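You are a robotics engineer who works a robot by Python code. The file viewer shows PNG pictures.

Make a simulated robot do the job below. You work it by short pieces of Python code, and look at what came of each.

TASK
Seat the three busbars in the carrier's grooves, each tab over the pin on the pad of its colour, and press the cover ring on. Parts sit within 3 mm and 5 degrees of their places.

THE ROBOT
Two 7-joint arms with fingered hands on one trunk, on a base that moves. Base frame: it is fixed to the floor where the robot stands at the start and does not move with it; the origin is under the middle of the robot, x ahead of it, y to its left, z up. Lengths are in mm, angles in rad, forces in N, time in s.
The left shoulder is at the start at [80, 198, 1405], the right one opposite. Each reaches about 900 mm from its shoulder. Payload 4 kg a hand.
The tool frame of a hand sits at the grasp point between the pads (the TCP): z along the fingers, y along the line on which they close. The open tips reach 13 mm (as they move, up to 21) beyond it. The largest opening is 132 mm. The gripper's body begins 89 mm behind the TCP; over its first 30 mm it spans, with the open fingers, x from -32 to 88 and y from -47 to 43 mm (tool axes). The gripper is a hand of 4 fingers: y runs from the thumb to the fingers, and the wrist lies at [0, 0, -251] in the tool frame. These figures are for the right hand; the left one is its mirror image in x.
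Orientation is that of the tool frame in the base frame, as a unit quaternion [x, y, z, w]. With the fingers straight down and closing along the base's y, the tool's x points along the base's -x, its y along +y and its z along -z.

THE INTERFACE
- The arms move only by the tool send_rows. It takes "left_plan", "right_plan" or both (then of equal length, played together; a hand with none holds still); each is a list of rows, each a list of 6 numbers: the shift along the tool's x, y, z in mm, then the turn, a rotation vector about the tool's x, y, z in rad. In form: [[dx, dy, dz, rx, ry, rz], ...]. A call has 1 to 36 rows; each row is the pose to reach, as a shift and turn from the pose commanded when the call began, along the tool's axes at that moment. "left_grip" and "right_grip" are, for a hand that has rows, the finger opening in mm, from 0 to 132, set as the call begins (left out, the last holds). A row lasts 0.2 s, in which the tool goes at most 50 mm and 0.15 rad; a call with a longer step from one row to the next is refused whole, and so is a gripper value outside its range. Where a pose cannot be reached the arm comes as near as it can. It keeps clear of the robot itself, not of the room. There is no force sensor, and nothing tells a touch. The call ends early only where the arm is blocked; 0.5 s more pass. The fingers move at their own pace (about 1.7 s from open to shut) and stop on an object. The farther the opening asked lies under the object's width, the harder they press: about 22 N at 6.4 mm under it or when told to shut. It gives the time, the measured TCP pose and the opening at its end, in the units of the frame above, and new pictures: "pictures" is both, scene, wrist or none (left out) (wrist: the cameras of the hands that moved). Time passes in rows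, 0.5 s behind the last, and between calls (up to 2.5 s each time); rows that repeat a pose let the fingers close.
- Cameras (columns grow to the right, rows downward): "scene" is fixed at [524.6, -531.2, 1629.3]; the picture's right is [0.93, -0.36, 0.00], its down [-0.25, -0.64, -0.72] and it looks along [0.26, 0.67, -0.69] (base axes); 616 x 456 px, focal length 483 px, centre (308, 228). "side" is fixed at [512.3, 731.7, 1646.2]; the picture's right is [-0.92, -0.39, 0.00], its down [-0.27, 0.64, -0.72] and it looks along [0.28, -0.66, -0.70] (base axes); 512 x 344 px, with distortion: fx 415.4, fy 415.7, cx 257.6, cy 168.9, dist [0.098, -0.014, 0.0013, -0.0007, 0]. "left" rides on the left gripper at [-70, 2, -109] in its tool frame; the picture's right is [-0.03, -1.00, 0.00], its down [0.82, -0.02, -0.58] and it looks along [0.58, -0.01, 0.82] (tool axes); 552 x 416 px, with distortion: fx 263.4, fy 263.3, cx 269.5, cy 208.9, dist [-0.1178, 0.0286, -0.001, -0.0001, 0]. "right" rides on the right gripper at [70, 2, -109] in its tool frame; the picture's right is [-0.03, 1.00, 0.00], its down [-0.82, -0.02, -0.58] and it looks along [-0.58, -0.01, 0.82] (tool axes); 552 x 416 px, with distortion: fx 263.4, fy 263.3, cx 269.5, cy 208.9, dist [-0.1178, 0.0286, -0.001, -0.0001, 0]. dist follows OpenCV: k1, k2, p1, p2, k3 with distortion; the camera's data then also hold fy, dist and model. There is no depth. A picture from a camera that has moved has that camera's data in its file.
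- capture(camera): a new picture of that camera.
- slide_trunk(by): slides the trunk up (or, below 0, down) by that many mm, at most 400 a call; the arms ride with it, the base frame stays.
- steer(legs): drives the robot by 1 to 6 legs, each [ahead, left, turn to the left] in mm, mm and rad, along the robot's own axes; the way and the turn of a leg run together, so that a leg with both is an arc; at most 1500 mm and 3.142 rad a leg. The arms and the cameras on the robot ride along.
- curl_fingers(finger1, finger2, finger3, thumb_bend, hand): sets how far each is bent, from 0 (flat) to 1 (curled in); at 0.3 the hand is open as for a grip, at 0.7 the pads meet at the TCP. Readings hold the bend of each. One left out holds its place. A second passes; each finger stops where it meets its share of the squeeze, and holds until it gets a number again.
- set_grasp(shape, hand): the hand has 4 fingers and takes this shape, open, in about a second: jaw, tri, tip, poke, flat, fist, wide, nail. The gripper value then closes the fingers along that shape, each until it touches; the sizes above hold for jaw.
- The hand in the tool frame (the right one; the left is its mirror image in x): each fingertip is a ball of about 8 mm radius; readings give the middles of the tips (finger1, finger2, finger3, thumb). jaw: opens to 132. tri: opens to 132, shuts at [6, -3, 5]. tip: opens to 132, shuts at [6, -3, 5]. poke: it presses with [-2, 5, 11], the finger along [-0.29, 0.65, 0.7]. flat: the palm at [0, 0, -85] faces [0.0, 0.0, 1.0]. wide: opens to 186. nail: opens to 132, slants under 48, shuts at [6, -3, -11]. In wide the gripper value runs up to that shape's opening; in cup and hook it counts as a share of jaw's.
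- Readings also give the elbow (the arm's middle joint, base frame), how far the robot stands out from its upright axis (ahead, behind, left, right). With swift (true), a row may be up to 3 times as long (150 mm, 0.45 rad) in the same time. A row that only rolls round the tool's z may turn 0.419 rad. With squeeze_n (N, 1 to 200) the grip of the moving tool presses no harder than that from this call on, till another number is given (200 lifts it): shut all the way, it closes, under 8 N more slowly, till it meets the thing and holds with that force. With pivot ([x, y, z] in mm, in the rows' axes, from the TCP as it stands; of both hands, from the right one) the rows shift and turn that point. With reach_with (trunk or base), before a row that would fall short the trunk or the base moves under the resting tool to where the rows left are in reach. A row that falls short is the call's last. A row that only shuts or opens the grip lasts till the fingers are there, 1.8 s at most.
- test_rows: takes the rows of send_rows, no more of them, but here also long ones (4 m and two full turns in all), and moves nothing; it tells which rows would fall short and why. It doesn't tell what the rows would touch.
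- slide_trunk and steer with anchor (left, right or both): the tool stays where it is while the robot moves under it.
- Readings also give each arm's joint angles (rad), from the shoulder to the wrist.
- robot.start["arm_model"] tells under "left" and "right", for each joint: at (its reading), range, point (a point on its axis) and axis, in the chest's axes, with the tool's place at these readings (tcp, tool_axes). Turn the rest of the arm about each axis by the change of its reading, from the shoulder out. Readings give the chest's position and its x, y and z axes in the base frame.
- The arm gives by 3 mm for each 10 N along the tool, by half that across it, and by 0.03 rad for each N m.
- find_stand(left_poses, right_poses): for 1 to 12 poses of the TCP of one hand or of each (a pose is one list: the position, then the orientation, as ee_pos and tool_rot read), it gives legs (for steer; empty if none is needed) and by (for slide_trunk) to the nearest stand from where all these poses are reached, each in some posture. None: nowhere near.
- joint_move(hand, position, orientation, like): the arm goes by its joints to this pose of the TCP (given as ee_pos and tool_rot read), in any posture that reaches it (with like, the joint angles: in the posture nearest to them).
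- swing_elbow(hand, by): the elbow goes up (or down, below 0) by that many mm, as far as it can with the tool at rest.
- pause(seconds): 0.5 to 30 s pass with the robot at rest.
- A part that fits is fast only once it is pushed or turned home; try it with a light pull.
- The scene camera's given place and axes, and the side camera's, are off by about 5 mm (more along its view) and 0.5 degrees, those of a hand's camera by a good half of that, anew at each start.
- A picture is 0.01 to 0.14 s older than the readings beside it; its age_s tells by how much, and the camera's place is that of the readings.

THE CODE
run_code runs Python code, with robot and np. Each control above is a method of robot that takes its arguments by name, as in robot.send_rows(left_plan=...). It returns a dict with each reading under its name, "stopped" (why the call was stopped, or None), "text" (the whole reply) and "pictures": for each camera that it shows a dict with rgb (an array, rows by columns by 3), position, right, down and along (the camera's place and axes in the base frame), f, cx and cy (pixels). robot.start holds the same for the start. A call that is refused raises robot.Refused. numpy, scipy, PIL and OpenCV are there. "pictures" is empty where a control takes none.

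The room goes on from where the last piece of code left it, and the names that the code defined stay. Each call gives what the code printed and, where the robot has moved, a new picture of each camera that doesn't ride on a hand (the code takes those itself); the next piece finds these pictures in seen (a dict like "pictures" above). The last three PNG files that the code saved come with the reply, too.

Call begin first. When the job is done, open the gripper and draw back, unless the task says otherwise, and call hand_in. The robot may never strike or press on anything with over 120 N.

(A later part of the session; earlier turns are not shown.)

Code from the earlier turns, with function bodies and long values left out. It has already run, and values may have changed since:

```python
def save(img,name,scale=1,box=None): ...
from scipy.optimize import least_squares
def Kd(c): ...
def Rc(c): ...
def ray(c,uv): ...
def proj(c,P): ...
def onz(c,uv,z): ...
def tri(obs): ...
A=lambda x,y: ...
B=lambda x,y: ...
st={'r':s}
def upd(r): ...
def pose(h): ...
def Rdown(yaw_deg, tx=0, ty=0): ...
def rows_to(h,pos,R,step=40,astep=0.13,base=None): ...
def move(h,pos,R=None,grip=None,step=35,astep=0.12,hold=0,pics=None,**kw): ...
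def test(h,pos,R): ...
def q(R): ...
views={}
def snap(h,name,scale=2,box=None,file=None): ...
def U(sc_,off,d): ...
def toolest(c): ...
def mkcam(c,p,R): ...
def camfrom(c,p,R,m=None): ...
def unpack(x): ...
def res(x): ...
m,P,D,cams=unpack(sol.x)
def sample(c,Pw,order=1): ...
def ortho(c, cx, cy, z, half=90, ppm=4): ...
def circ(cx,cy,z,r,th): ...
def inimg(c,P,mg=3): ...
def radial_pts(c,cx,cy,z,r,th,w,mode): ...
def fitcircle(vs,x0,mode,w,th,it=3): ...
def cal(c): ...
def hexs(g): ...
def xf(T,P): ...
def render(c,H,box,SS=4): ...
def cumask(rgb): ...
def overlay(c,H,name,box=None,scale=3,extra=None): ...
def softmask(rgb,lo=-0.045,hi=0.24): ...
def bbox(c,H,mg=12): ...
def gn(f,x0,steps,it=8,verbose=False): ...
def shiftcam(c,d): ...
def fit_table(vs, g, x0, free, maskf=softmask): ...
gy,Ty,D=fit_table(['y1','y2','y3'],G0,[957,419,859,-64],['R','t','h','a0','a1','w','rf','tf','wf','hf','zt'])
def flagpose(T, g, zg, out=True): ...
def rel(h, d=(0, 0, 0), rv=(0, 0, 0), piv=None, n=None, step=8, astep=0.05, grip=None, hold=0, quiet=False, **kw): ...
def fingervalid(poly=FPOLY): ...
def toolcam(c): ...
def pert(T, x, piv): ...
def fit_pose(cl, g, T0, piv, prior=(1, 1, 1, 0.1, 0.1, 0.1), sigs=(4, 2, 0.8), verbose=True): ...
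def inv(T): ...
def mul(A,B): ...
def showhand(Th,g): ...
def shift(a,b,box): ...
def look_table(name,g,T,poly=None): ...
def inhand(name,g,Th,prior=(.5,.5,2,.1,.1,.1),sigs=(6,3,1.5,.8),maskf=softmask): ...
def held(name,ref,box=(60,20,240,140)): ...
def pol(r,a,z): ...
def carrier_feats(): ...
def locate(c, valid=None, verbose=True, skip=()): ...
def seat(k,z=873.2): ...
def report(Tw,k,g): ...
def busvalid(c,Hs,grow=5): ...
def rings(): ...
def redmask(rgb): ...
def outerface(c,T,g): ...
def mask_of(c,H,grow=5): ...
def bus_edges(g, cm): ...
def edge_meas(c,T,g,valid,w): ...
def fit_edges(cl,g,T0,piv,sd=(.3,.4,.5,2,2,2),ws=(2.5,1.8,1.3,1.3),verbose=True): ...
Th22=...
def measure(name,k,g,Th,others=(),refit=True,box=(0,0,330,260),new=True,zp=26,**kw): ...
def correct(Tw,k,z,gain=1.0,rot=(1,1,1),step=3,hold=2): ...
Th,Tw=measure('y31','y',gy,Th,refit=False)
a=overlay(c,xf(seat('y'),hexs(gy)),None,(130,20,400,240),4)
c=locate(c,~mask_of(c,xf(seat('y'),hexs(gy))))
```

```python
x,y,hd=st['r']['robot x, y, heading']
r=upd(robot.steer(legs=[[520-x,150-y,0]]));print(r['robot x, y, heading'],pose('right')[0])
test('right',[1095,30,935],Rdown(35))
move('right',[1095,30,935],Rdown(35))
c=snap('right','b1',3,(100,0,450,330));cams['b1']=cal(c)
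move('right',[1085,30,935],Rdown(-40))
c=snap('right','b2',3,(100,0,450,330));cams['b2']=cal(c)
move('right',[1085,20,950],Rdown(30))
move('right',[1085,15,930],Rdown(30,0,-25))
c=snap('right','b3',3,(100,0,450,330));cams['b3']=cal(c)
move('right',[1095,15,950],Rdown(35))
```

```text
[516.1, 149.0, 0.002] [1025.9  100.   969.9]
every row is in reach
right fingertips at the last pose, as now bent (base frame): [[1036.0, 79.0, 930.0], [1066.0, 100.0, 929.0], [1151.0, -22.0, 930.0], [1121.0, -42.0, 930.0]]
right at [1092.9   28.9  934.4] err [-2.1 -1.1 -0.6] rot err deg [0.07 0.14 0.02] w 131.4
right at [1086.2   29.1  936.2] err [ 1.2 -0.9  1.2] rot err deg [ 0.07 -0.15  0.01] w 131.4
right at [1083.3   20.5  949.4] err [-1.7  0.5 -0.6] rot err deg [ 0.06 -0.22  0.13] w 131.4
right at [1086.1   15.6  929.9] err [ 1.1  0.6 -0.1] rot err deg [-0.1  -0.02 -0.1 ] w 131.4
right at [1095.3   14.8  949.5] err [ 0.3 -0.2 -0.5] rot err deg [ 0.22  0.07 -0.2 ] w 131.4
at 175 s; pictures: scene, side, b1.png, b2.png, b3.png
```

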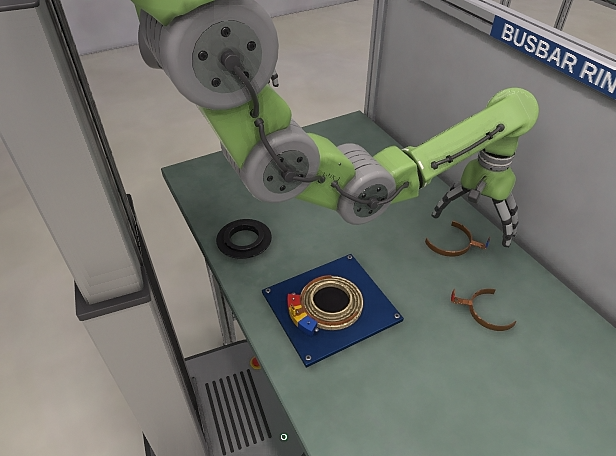

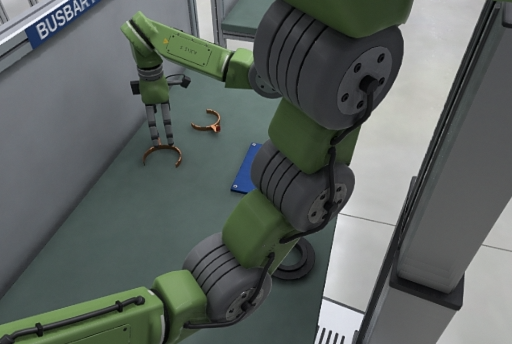

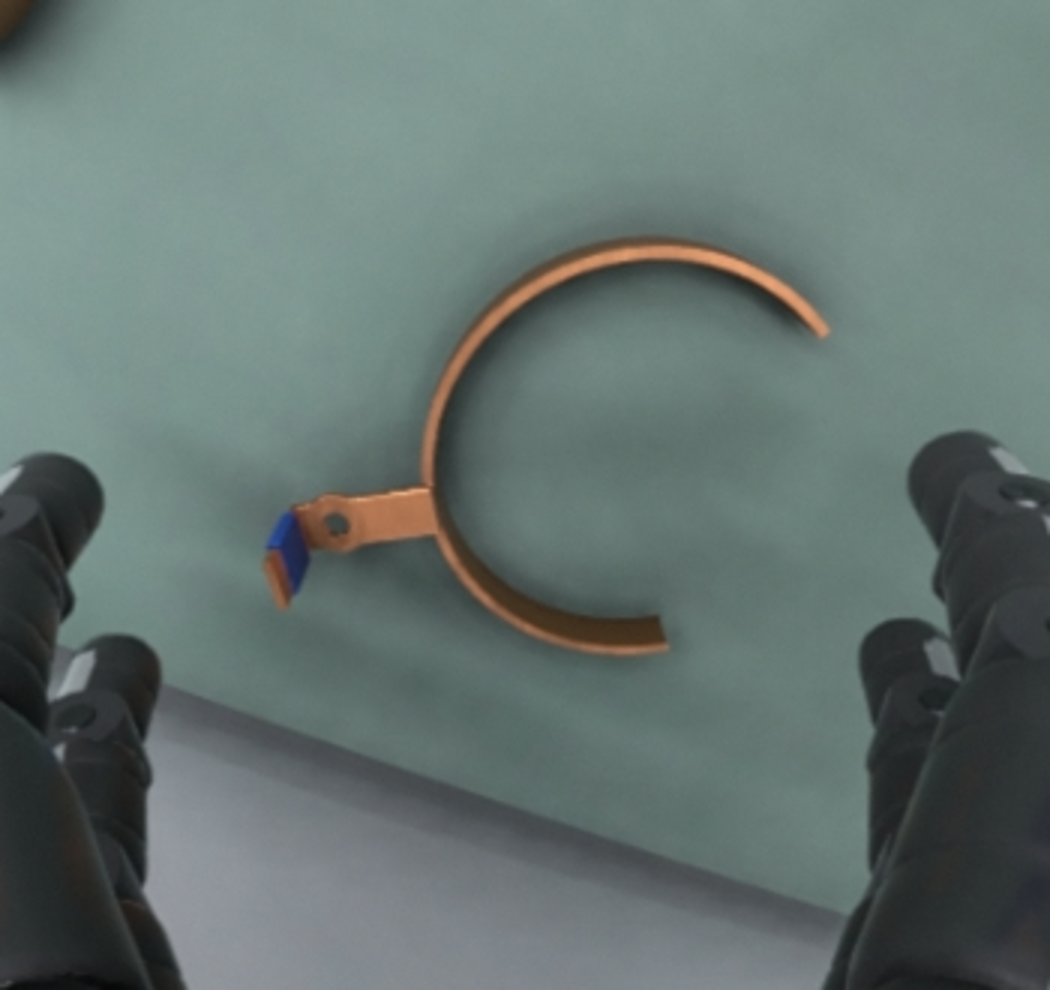

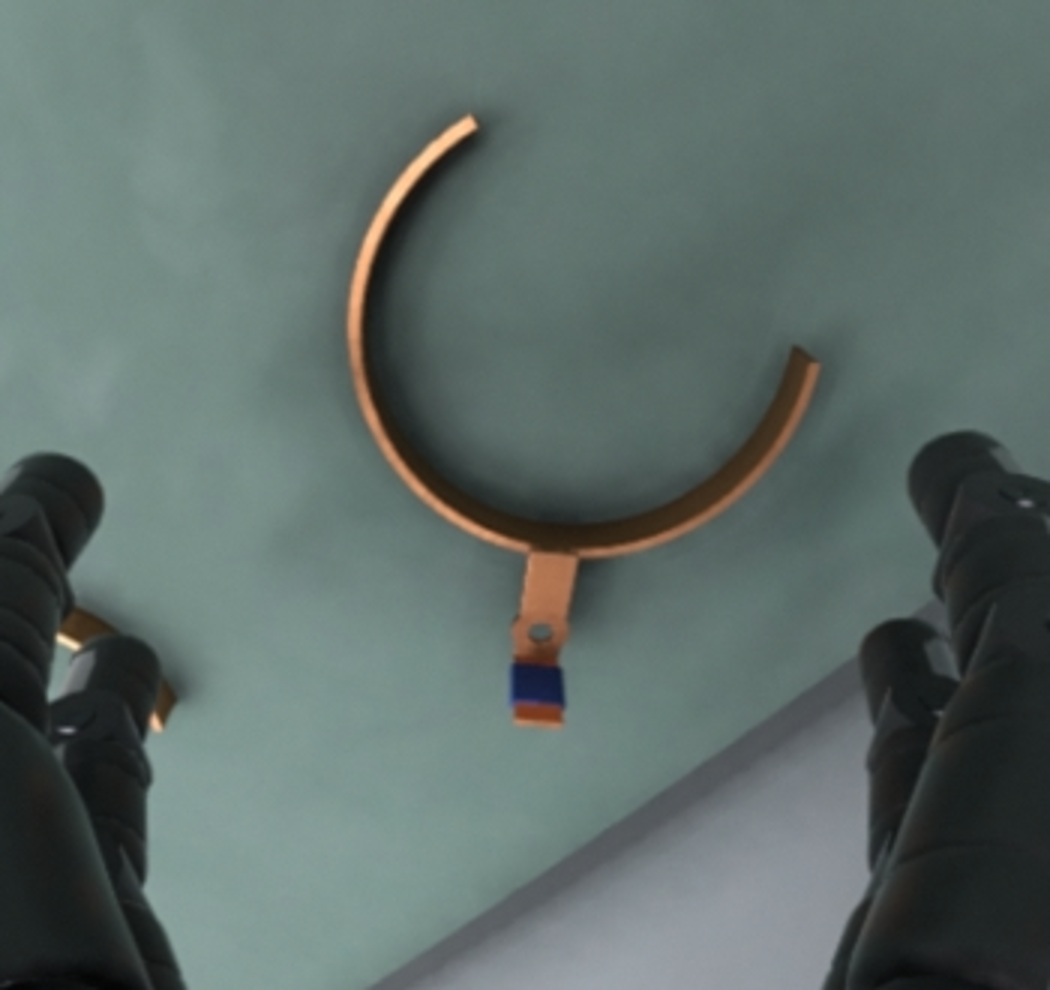

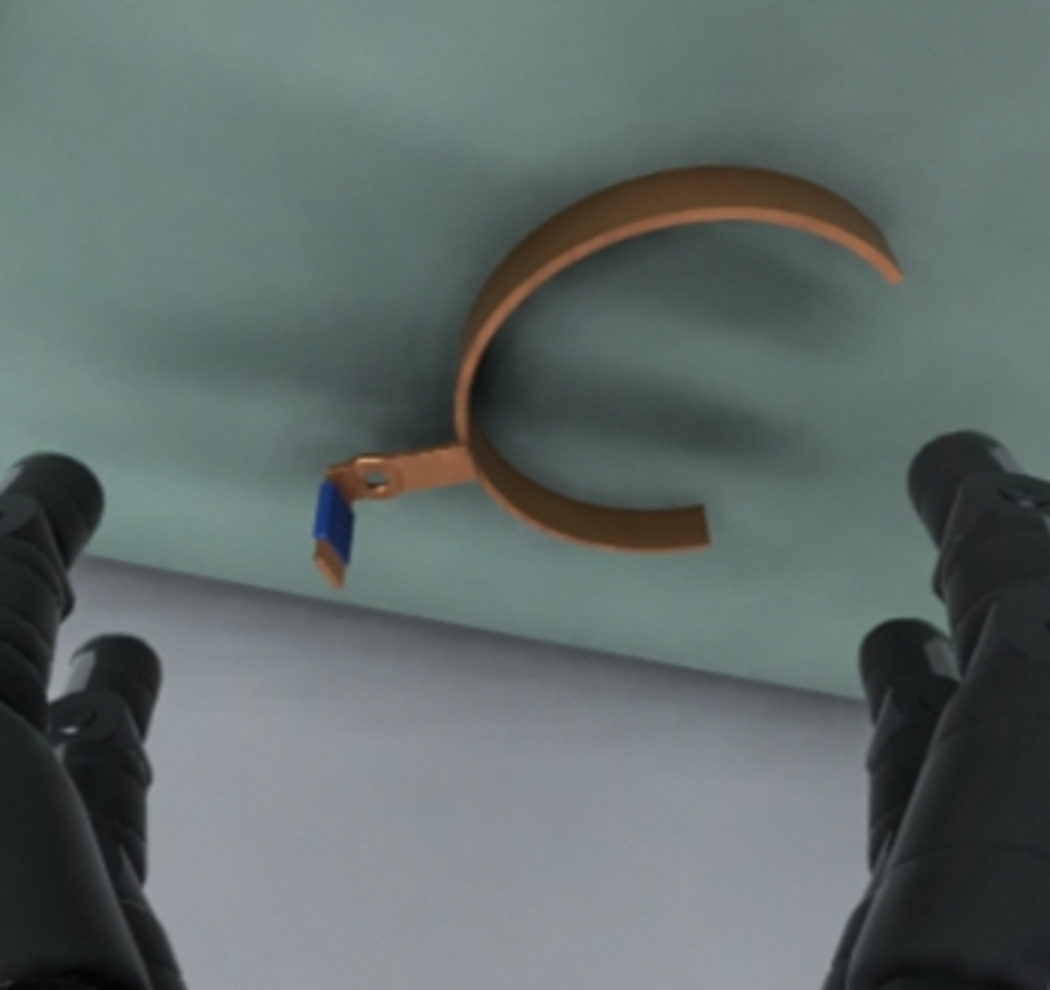

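```python
def softmask_b(rgb):
    f=rgb.astype(np.float32); v=(f[...,2]-f[...,1])/(f.sum(-1)+20)
    return np.clip(softmask(rgb)+np.clip((v-0.04)/0.22,0,1),0,1)
o={'b1':U(3,(100,0),dict(A=(826,334),B=(667,648),hole=(337,524))),'b2':U(3,(100,0),dict(A=(475,121),B=(815,364),hole=(540,631))),'b3':U(3,(100,0),dict(A=(900,280),B=(709,544),hole=(375,477)))}
Q={k:tri([(cams[n],o[n][k]) for n in o]) for k in ('A','B','hole')};print(Q)
def init_from(Q,R):
    f=lambda x:[np.linalg.norm(Q['A'][0][:2]-x)-R,np.linalg.norm(Q['B'][0][:2]-x)-R,np.linalg.norm(Q['hole'][0][:2]-x)-73]
    c0=least_squares(f,np.mean([Q[k][0][:2] for k in Q],0)).x
    an={k:np.degrees(np.arctan2(*(Q[k][0][:2]-c0)[::-1])) for k in Q}
    aa=sorted([(an[k]-an['hole']+180)%360-180 for k in 'AB']);print(c0,an['hole'],aa,f(c0))
    return c0,an['hole'],aa
c0,ang,aa=init_from(Q,50)
gb=dict(gy,R=50,a0=aa[0],a1=aa[1],hf=40.5,wf=13,tf=2.8)
g_,Tb,D=fit_table(['b1','b2','b3'],gb,[c0[0],c0[1],859.7,ang],['R','h','a0','a1','rf','hf','zt'],softmask_b)
gb.update(a0=g_['a0'],a1=g_['a1'])
H=xf(Tb,hexs(gb))
save(np.vstack([overlay(shiftcam(cams[n],D[i]),H,None,(170,30,430,250),3) for i,n in enumerate(['b1','b2'])]),'a.png')
Tb=(np.r_[Tb[0][:2],859.7],Tb[1])
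pg,Rg=flagpose(Tb,gb,25.5,out=False)
RIDEAL=Rdown(90).inv()
test('right',pg+[0,0,40],Rg)
move('right',pg+[0,0,50],Rg,grip=30,hold=4)
move('right',pg+[0,0,22],Rg,step=10,hold=1)
def look_table(name,g,T,maskf=softmask):
    c=snap('right',name);cams[name]=cal(c);ct=toolcam(c)
    Th=mul(inv(cams[name]['tool']),T)
    V=np.ones((416,552),bool);V[138:]=False
    V[138:190,245:285]=True
    Th=fit_pose([(ct,maskf(c['rgb']),V)],g,Th,[g['rf'],0,26],prior=(.1,.1,10,20,20,.1),sigs=(3,1.5,.8))
    print('pinch in model',xf(inv(Th),[18,0,4.5]),'rot',np.degrees((RIDEAL.inv()*Th[1]).as_rotvec()))
    overlay(ct,xf(Th,hexs(g)),name+'.png',(0,0,552,260),2,extra=[(c['tips'],(255,0,0))])
    return Th
Th=look_table('b4',gb,Tb,softmask_b)
```

```text
{'A': (array([1032.19,   70.18,  873.52]), [array([-0.2, -0. ]), array([-0.1, -0.4]), array([-0.2,  0.2])]), 'B': (array([1115.82,   94.92,  872.58]), [array([-0.3, -0.6]), array([ 0.4, -0.4]), array([-0.1,  0.5])]), 'hole': (array([1128.78,    3.97,  875.56]), [array([ 0.1, -0.6]), array([ 0.3, -0.4]), array([-0.5,  0.6])])}
[1080.94   59.1 ] -49.050718246819386 [np.float64(-143.7527977171299), np.float64(94.81010931797482)] [np.float64(-0.0016950182148178783), np.float64(-0.0010057562399410358), np.float64(-0.0014513236734217116)]
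pose [1081.42   58.82  860.25  -48.52] cost 480.3 {'R': 50.01, 'h': 12.36, 'a0': -144.85, 'a1': 94.55, 'rf': 82.68, 'hf': 38.01, 'zt': 14.78} D [[0.0, -0.1, -0.2], [0.4, 1.0, -0.7], [-0.4, -0.9, 0.9]]
every row is in reach
right fingertips at the last pose, as now bent (base frame): [[1086.0, 52.0, 925.0], [1113.0, 76.0, 924.0], [1212.0, -35.0, 926.0], [1185.0, -58.0, 926.0]]
right at [1148.6    7.9  940.2] err [-0.69 -1.33  0.  ] rot err deg [-0.36 -0.01 -0.15] w 43.3
right at [1150.2   11.4  912.6] err [0.91 2.17 0.4 ] rot err deg [ 0.15 -0.07  0.35] w 30.2
fit [-0.72  0.79  0.06 -0.02  0.05  0.38] cost 284.3
pinch in model [81.91  1.33 48.37] rot [-0.13  0.23 -0.07]
at 178 s; pictures: scene, side, a.png, b4.png
```

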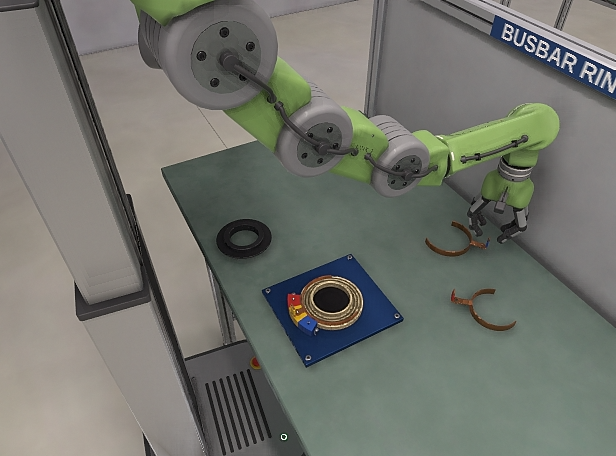

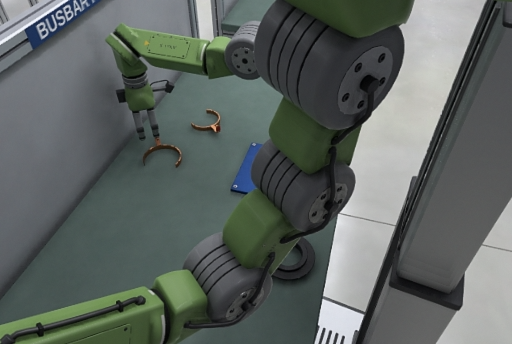

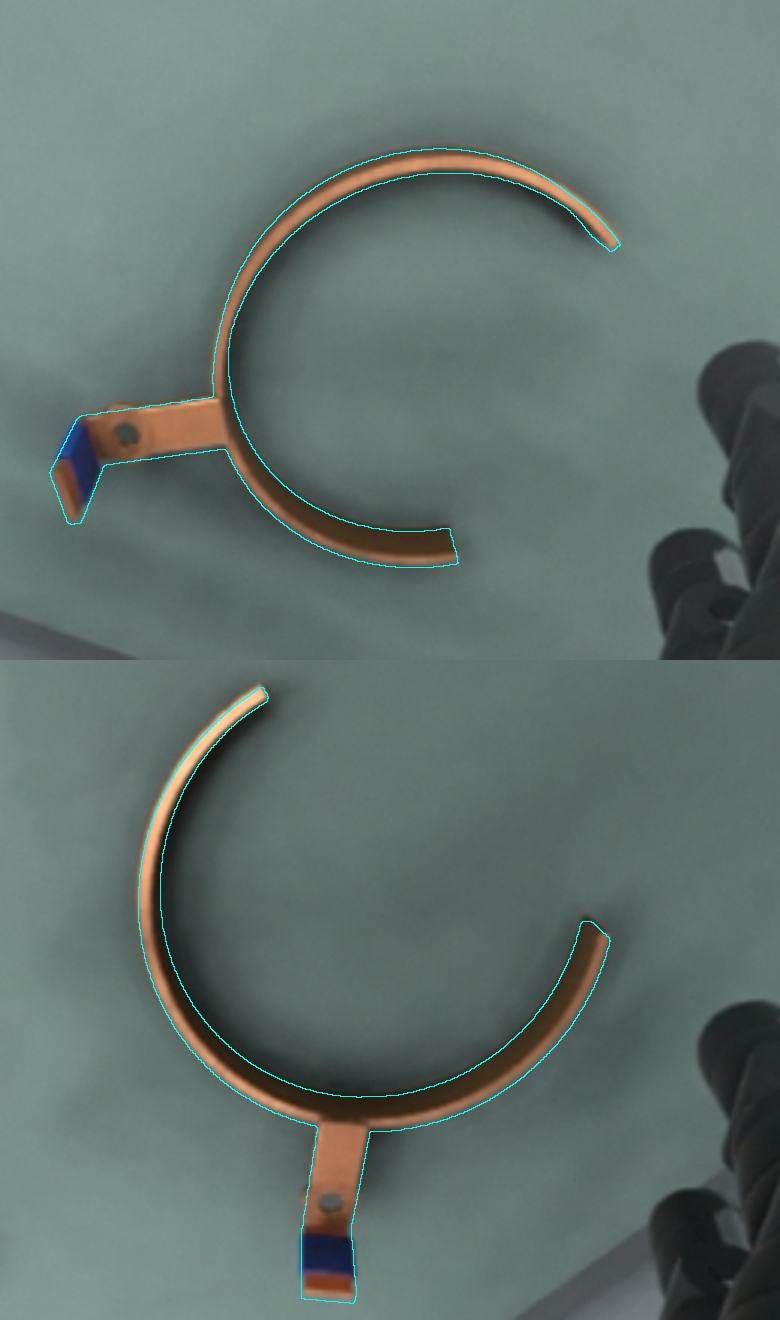

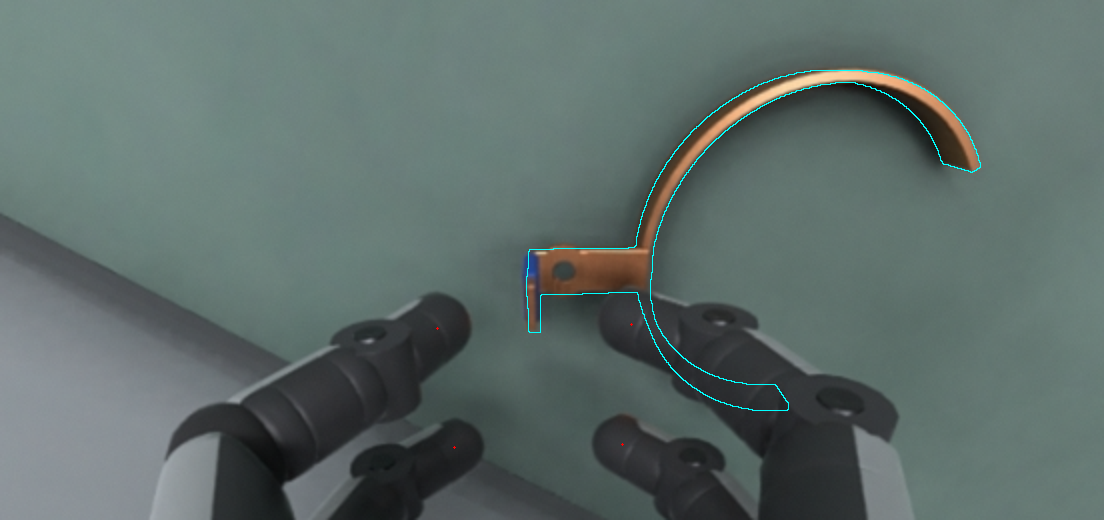

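```python
d=Tb[1].apply([0.2,-1.5,-22.6])
rel('right',d,step=6,hold=1)
Tb2=mul(cams['b4']['tool'],Th)
Th=look_table('b5',gb,Tb2,softmask_b)
pm=xf(inv(Th),[18,0,4.5])
assert abs(pm[1])<1.3 and abs(pm[0]-82)<1.5 and 24<pm[2]<27.5
rel('right',grip=0,hold=6)
def inhand(name,g,Th,maskf=softmask):
    c=snap('right',name);cams[name]=cal(c);ct=toolcam(c)
    Th=fit_pose([(ct,maskf(c['rgb']),fingervalid())],g,Th,[g['rf'],0,26],prior=(4,4,4,.3,.1,.1),sigs=(6,3,1.5),verbose=False)
    Th=fit_edges([(ct,fingervalid())],g,Th,[g['rf'],0,26],verbose=False)
    print(name,'t',st['r']['t'],'w',st['r']['right_gripper_width'],end=' ');showhand(Th,g)
    overlay(ct,xf(Th,hexs(g)),name+'.png',(0,0,552,260),2)
    return Th
Th=inhand('b6',gb,Th,softmask_b)
rel('right',[0,0,12],step=3)
Th=inhand('b7',gb,Th,softmask_b)
upd(robot.pause(seconds=4))
Th=inhand('b8',gb,Th,softmask_b)
```

```text
right at [1148.6    9.4  891.2] w 30.2 [[18.1, 21.7, 5.0], [-18.1, 23.1, 5.0], [-17.6, -23.2, 4.8], [18.0, -23.0, 5.5]]
fit [ 0.38 -0.54  0.26 -0.04  0.18 -0.36] cost 398.3
pinch in model [82.45 -0.17 26.1 ] rot [-0.16  0.34 -0.28]
right at [1147.8    9.9  889.8] w 1.5 [[18.5, 6.1, 3.8], [-17.9, 4.2, 3.8], [-17.7, -5.0, 3.3], [18.0, -7.6, 3.5]]
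b6 t 182.7 w 1.5 pinch in model [81.2   0.34 27.05] rot vs ideal (model axes, deg) [-0.39  0.3  -0.29]
right at [1148.8    9.4  902.9] w 1.4 [[18.5, 6.1, 3.8], [-17.9, 4.2, 3.8], [-17.7, -5.0, 3.3], [18.0, -7.6, 3.5]]
b7 t 183.8 w 1.4 pinch in model [81.51  0.34 27.17] rot vs ideal (model axes, deg) [ 0.31 -4.91 -0.15]
b8 t 187.8 w 1.4 pinch in model [81.54  0.37 27.18] rot vs ideal (model axes, deg) [ 0.42 -5.06 -0.07]
at 188 s; pictures: scene, side, b6.png, b7.png, b8.png
```

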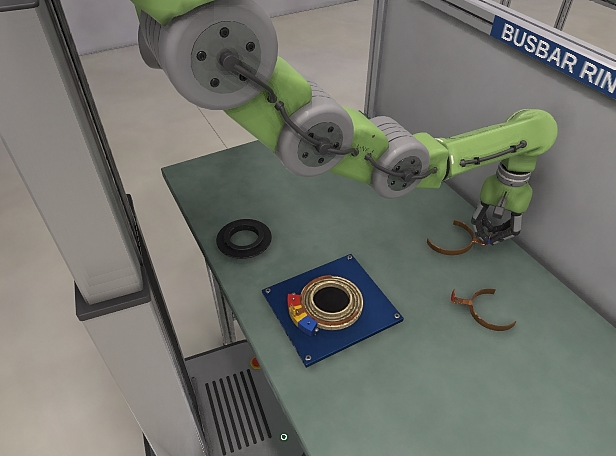

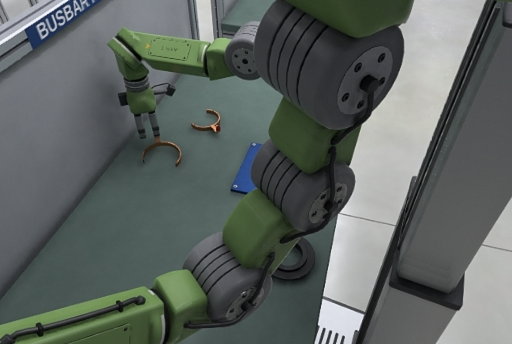

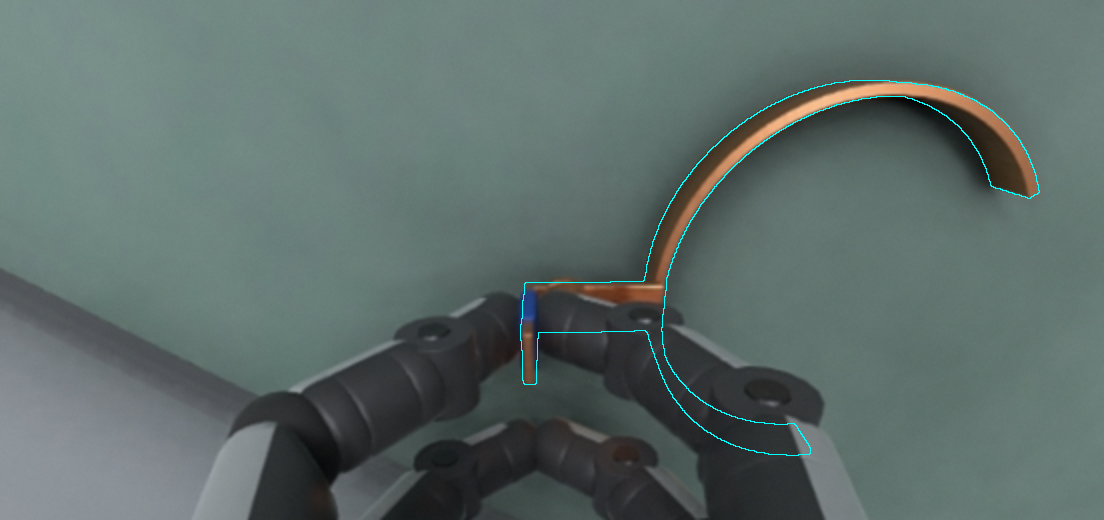

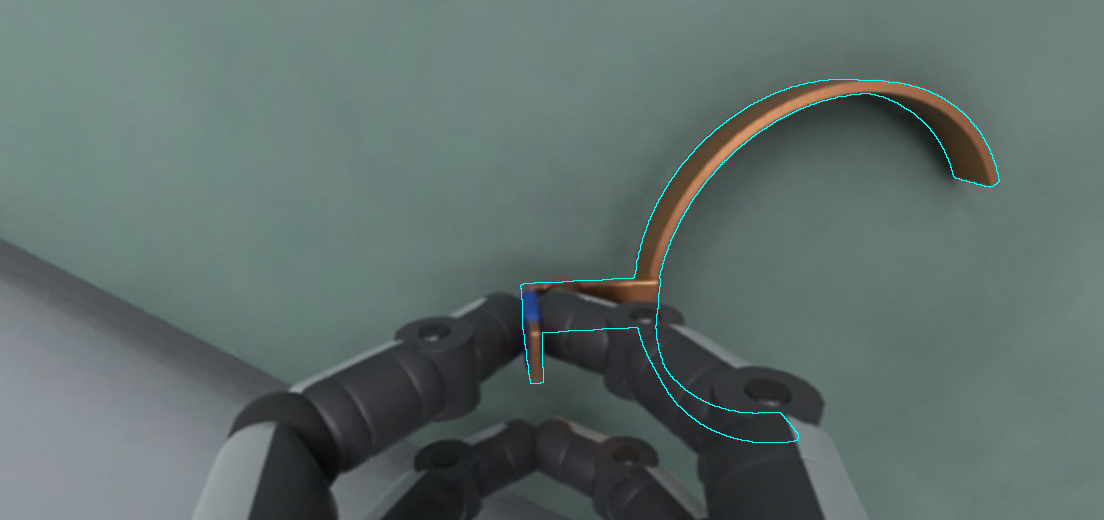

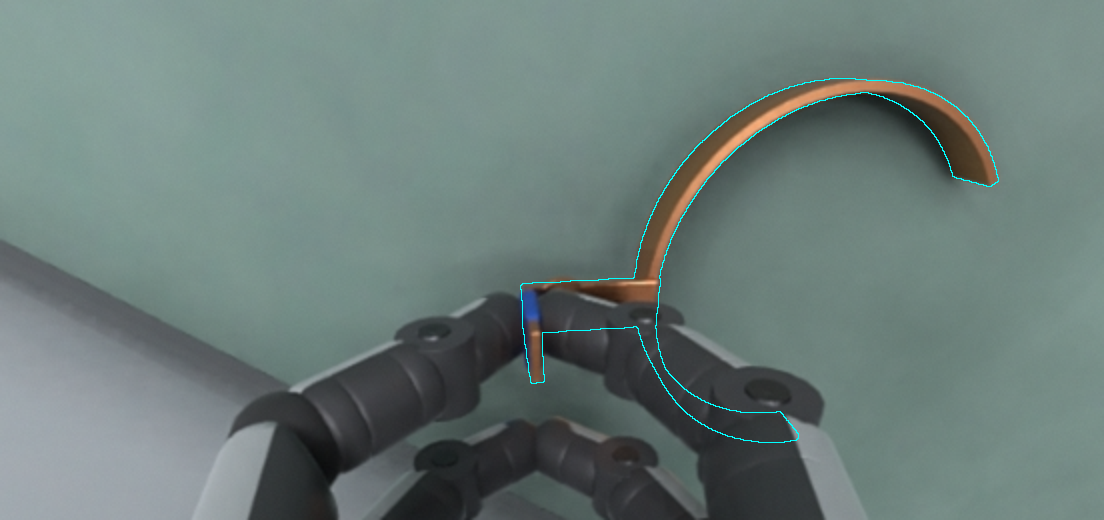

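```python
rel('right',[0,0,-12],step=3,hold=1)
for n in ('y6','y8','y13','y20','b6','b8','y9'):
    print(n,[shift('y14',n,bx).round(2).tolist() for bx in [(300,145,345,175),(200,155,240,185),(355,180,415,215),(285,215,335,245),(205,215,255,245)]],views[n]['tips'].tolist())
save(np.vstack([np.hstack([views[n]['rgb'][125:255,185:355] for n in ns]) for ns in (('y6','y13'),('b6','y9'))]),'a.png',3.5)
print(st['r']['text'])
```

```text
right at [1148.6    8.3  890.1] w 1.4 [[18.5, 6.1, 3.8], [-17.9, 4.2, 3.8], [-17.7, -5.0, 3.3], [18.0, -7.6, 3.5]]
y6 [[1.0499999523162842, 0.6299999952316284], [-3.940000057220459, 2.25], [4.170000076293945, 0.5299999713897705], [0.9800000190734863, 0.7699999809265137], [-3.509999990463257, 1.2000000476837158]] [[17.2, 7.4, 2.9], [-17.7, 4.9, 3.4], [-18.2, -4.4, 3.0], [17.7, -7.3, 3.9]]
y8 [[1.309999942779541, 0.6899999976158142], [1.399999976158142, -0.0], [3.9600000381469727, 0.4399999976158142], [0.949999988079071, 0.7400000095367432], [-3.4200000762939453, 1.25]] [[17.2, 7.4, 2.9], [-17.7, 4.9, 3.4], [-18.2, -4.4, 3.0], [17.7, -7.3, 3.9]]
y13 [[-0.1599999964237213, 0.0], [-0.009999999776482582, 0.07999999821186066], [-0.10999999940395355, -0.05000000074505806], [-0.03999999910593033, 0.07000000029802322], [0.019999999552965164, -0.029999999329447746]] [[17.8, 6.7, 5.5], [-17.9, 4.6, 4.6], [-17.7, -4.1, 4.8], [17.6, -6.7, 5.6]]
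y20 [[-0.4000000059604645, 0.1599999964237213], [-0.6200000047683716, 0.09000000357627869], [-0.1899999976158142, -0.17000000178813934], [-0.33000001311302185, 0.1599999964237213], [0.4000000059604645, -0.019999999552965164]] [[17.8, 6.7, 5.5], [-17.9, 4.6, 4.6], [-17.7, -4.1, 4.8], [17.6, -6.7, 5.6]]
b6 [[-1.940000057220459, 0.6000000238418579], [-5.28000020980835, 1.059999942779541], [-0.800000011920929, -0.23999999463558197], [-1.559999942779541, 0.49000000953674316], [-1.8799999952316284, 1.1299999952316284]] [[18.5, 6.1, 3.8], [-17.9, 4.2, 3.8], [-17.7, -5.0, 3.3], [18.0, -7.6, 3.5]]
b8 [[0.15000000596046448, 1.7000000476837158], [-5.320000171661377, 1.25], [-0.7599999904632568, -0.27000001072883606], [-1.7400000095367432, 0.12999999523162842], [-1.7200000286102295, 0.8600000143051147]] [[18.5, 6.1, 3.8], [-17.9, 4.2, 3.8], [-17.7, -5.0, 3.3], [18.0, -7.6, 3.5]]
y9 [[-6.820000171661377, 0.6899999976158142], [3.009999990463257, 0.3499999940395355], [-7.420000076293945, -0.6600000262260437], [-2.450000047683716, 0.1599999964237213], [-0.5799999833106995, 0.20000000298023224]] [[17.8, 3.1, 5.3], [-18.0, 5.0, 5.1], [-17.6, -5.0, 5.5], [18.0, -4.4, 5.1]]
t: 189.0
left_ee_pos: [827.4, 710.5, 986.7]
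left_tool_rot: [-0.302, 0.953, 0.001, -0.001]
left_gripper_width: 131.9
left_shape: jaw
left_bend: [0.3, 0.3, 0.3, 0.3]
left_fingertips: [[-18.2, 73.6, 4.5], [17.8, 73.6, 4.5], [17.9, -73.6, 5.2], [-18.5, -73.9, 5.3]]
left_joint angles: [1.009, 0.093, 0.475, 1.454, 1.164, -2.721, 2.342]
left_elbow: [669.4, 463.6, 1137.0]
right_ee_pos: [1148.6, 8.3, 890.1]
right_tool_rot: [-0.357, 0.934, 0.001, 0.001]
right_gripper_width: 1.4
right_shape: jaw
right_bend: [0.71, 0.72, 0.71, 0.69]
right_fingertips: [[18.5, 6.1, 3.8], [-17.9, 4.2, 3.8], [-17.7, -5.0, 3.3], [18.0, -7.6, 3.5]]
right_joint angles: [-0.099, 0.7, 0.056, 0.742, 2.58, 1.805, 0.374]
right_elbow: [845.1, -20.0, 1200.2]
right joints allow a turn about the tool's z of: [2.618, -3.316]
trunk travel left (down, up): [-837.0, 3.0]
robot x, y, heading: [516.0, 148.9, 0.002]
stands out: [688.0, 275.0, 643.0, 275.0]
chest position: [520.5, 152.0, 1426.7]
chest axes: [[1.0, -0.0012, -0.0025], [0.0012, 1.0, -0.0012], [0.0025, 0.0012, 1.0]]
at 189 s; pictures: scene, side, a.png
```

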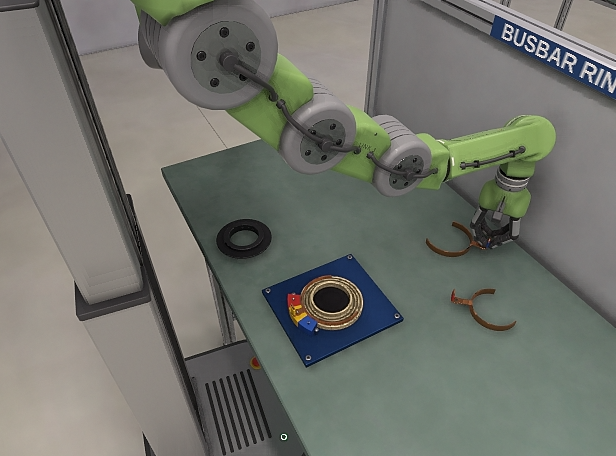

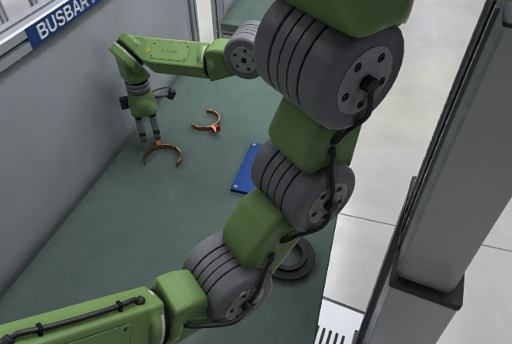

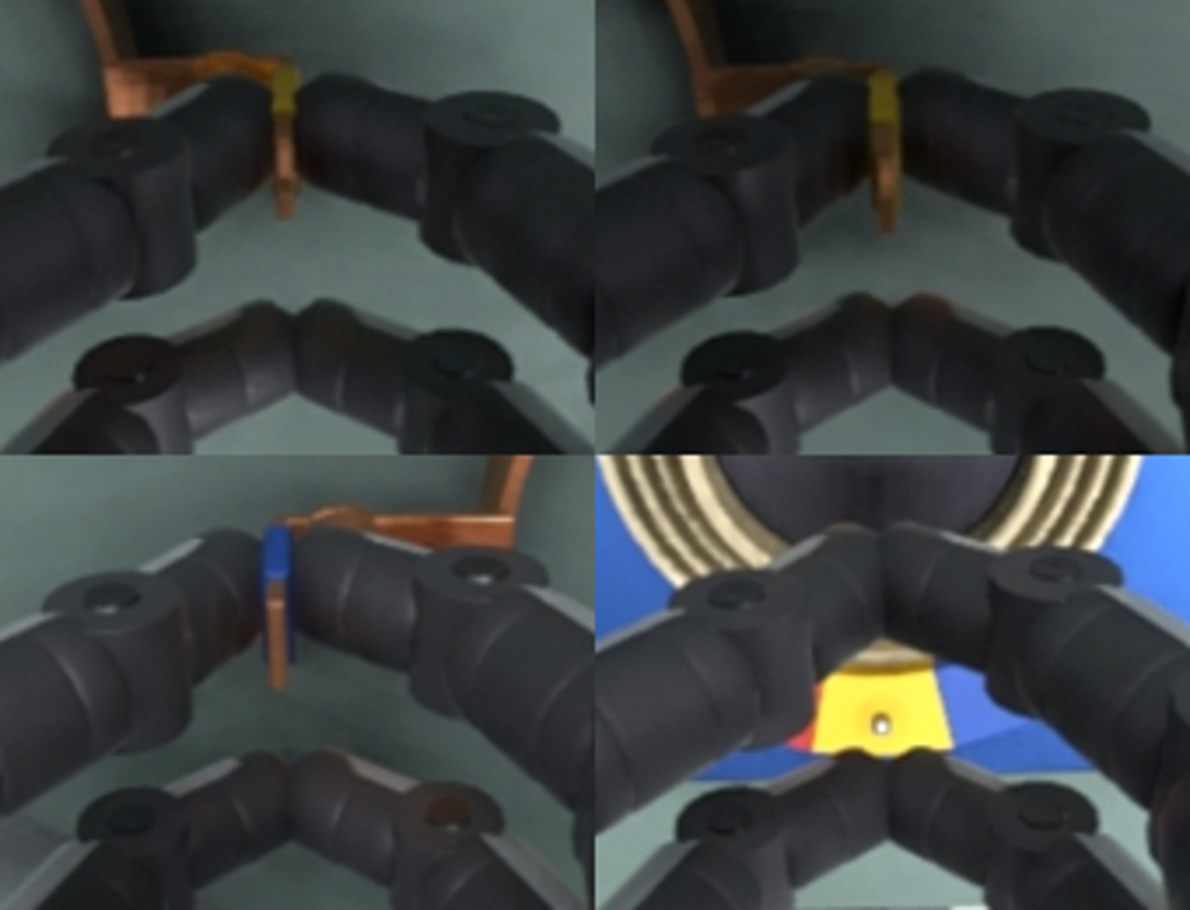

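```python
rel('right',grip=30,hold=4)
Th=look_table('b9',gb,Tb2,softmask_b)
pm=xf(inv(Th),[18,0,4.5])
Tb2=mul(cams['b9']['tool'],Th)
rel('right',Tb[1].apply([82.2-pm[0],-pm[1],-0.5]),hold=1)
Th=look_table('b10',gb,Tb2,softmask_b)
rel('right',grip=0,hold=6)
print(st['r']['right_bend'])
Th=inhand('b11',gb,Th,softmask_b)
rel('right',[0,0,10],step=3)
Th=inhand('b12',gb,Th,softmask_b)
```

```text
right at [1148.2    8.6  888.7] w 30.0 [[17.8, 22.9, 5.1], [-18.3, 23.3, 5.2], [-17.4, -23.1, 4.3], [17.4, -22.6, 5.4]]
fit [ 0.62 -3.29  0.17 -0.04  0.18 -1.02] cost 1709.2
pinch in model [81.77  2.44 24.47] rot [-0.24  0.19 -1.07]
right at [1146.4    5.   889.9] w 30.0 [[18.0, 21.8, 4.1], [-18.3, 23.3, 5.2], [-17.4, -23.1, 4.3], [17.4, -22.6, 5.4]]
fit [ 0.34 -0.44  0.21 -0.05  0.18 -0.04] cost 1120.8
pinch in model [82.58 -0.32 24.41] rot [-0.25  0.59 -1.07]
right at [1146.3    5.1  889.5] w 1.1 [[17.4, 6.1, 3.6], [-17.9, 4.3, 4.8], [-18.3, -4.6, 4.7], [17.9, -7.0, 4.5]]
[0.71, 0.71, 0.71, 0.69]
b11 t 194.8 w 1.1 pinch in model [81.59 -2.09 25.52] rot vs ideal (model axes, deg) [-0.19  0.26  0.16]
right at [1147.4    7.5  898.7] w 1.2 [[18.8, 6.3, 3.5], [-17.9, 4.3, 4.8], [-18.3, -4.6, 4.7], [17.9, -7.0, 4.5]]
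b12 t 195.9 w 1.2 pinch in model [81.78 -2.25 25.91] rot vs ideal (model axes, deg) [ 0.01 -2.7   0.12]
at 196 s; pictures: scene, side, b10.png, b11.png, b12.png
```

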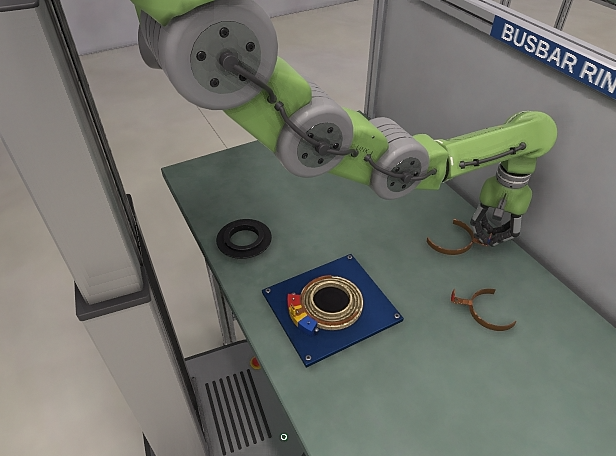

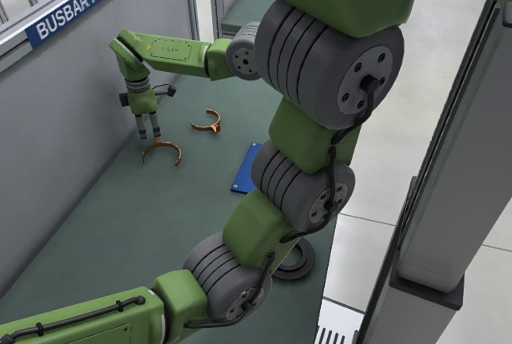

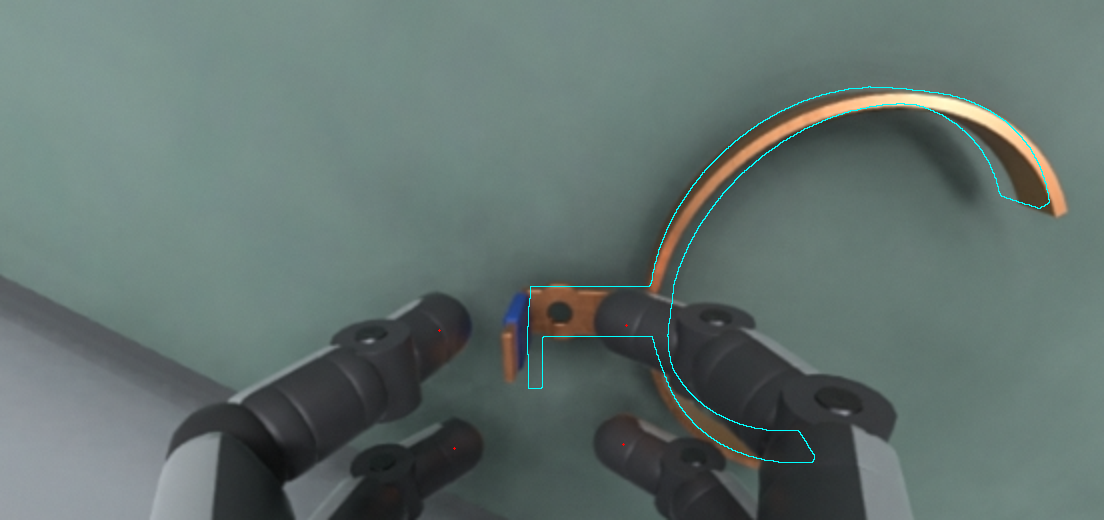

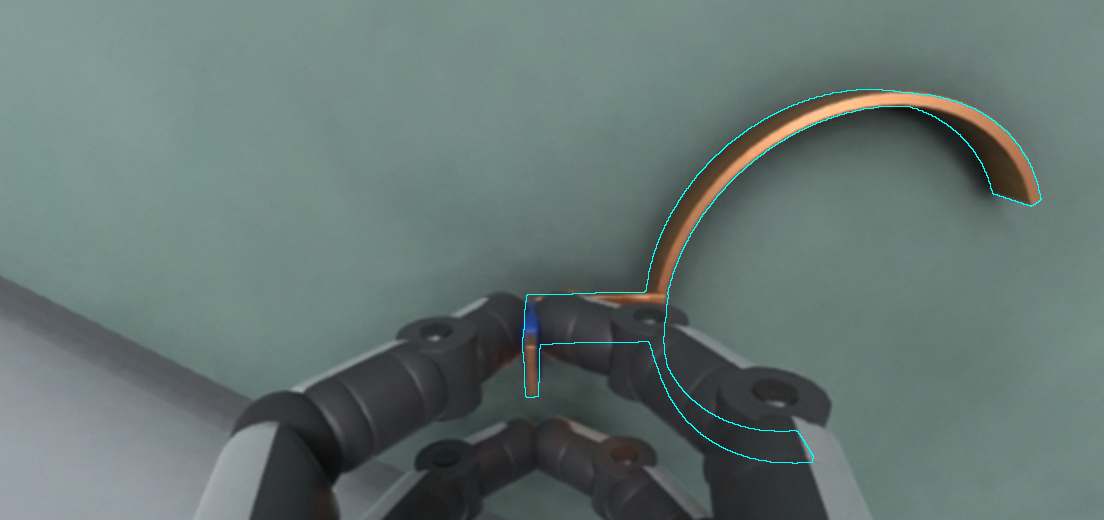

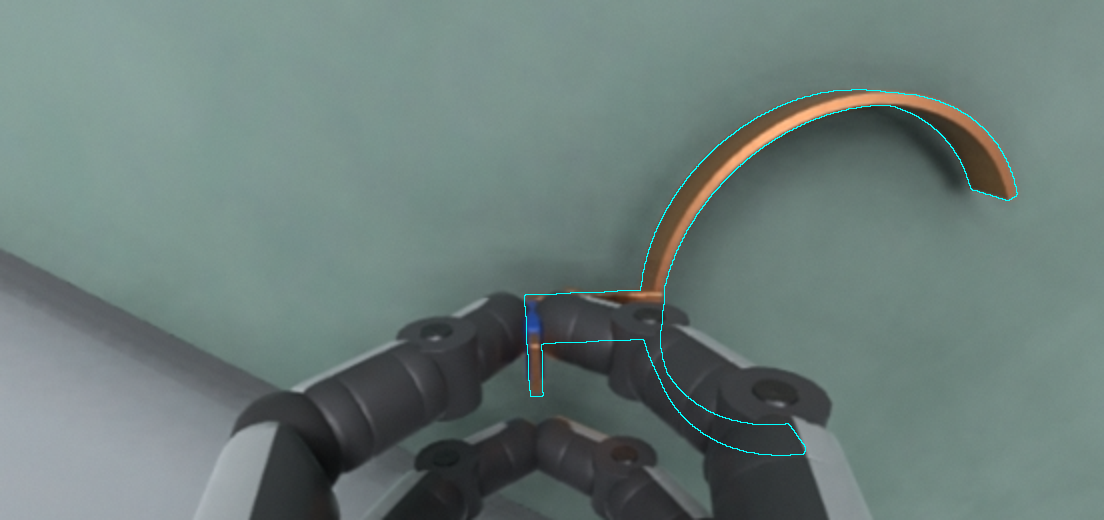

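```python
rel('right',[0,0,3],n=1,quiet=True)
rel('right',[0,0,10],n=1,quiet=True)
rel('right',[0,0,-10],n=1,quiet=True)
Th=inhand('b13',gb,Th,softmask_b)
rel('right',[-60,0,0],n=3,quiet=True)
rel('right',[0,40,0],n=2,quiet=True)
Th=inhand('b14',gb,Th,softmask_b)
upd(robot.pause(seconds=5))
rel('right',[0,0,10],n=1,quiet=True)
rel('right',[0,0,-10],n=1,quiet=True)
Th=inhand('b15',gb,Th,softmask_b)
print(st['r']['right_fingertips'])
```

```text
b13 t 197.6 w 1.2 pinch in model [81.87 -2.24 26.22] rot vs ideal (model axes, deg) [-0.05 -3.22  0.19]
b14 t 199.7 w 1.2 pinch in model [81.96 -2.22 26.38] rot vs ideal (model axes, deg) [-0.01 -3.38  0.19]
b15 t 206.0 w 1.1 pinch in model [81.91 -2.16 26.62] rot vs ideal (model axes, deg) [-0.18 -3.19  0.15]
[[18.3, 6.1, 3.7], [-17.9, 4.3, 4.8], [-18.3, -4.6, 4.7], [17.9, -7.0, 4.5]]
at 206 s; pictures: scene, side, b13.png, b14.png, b15.png
```

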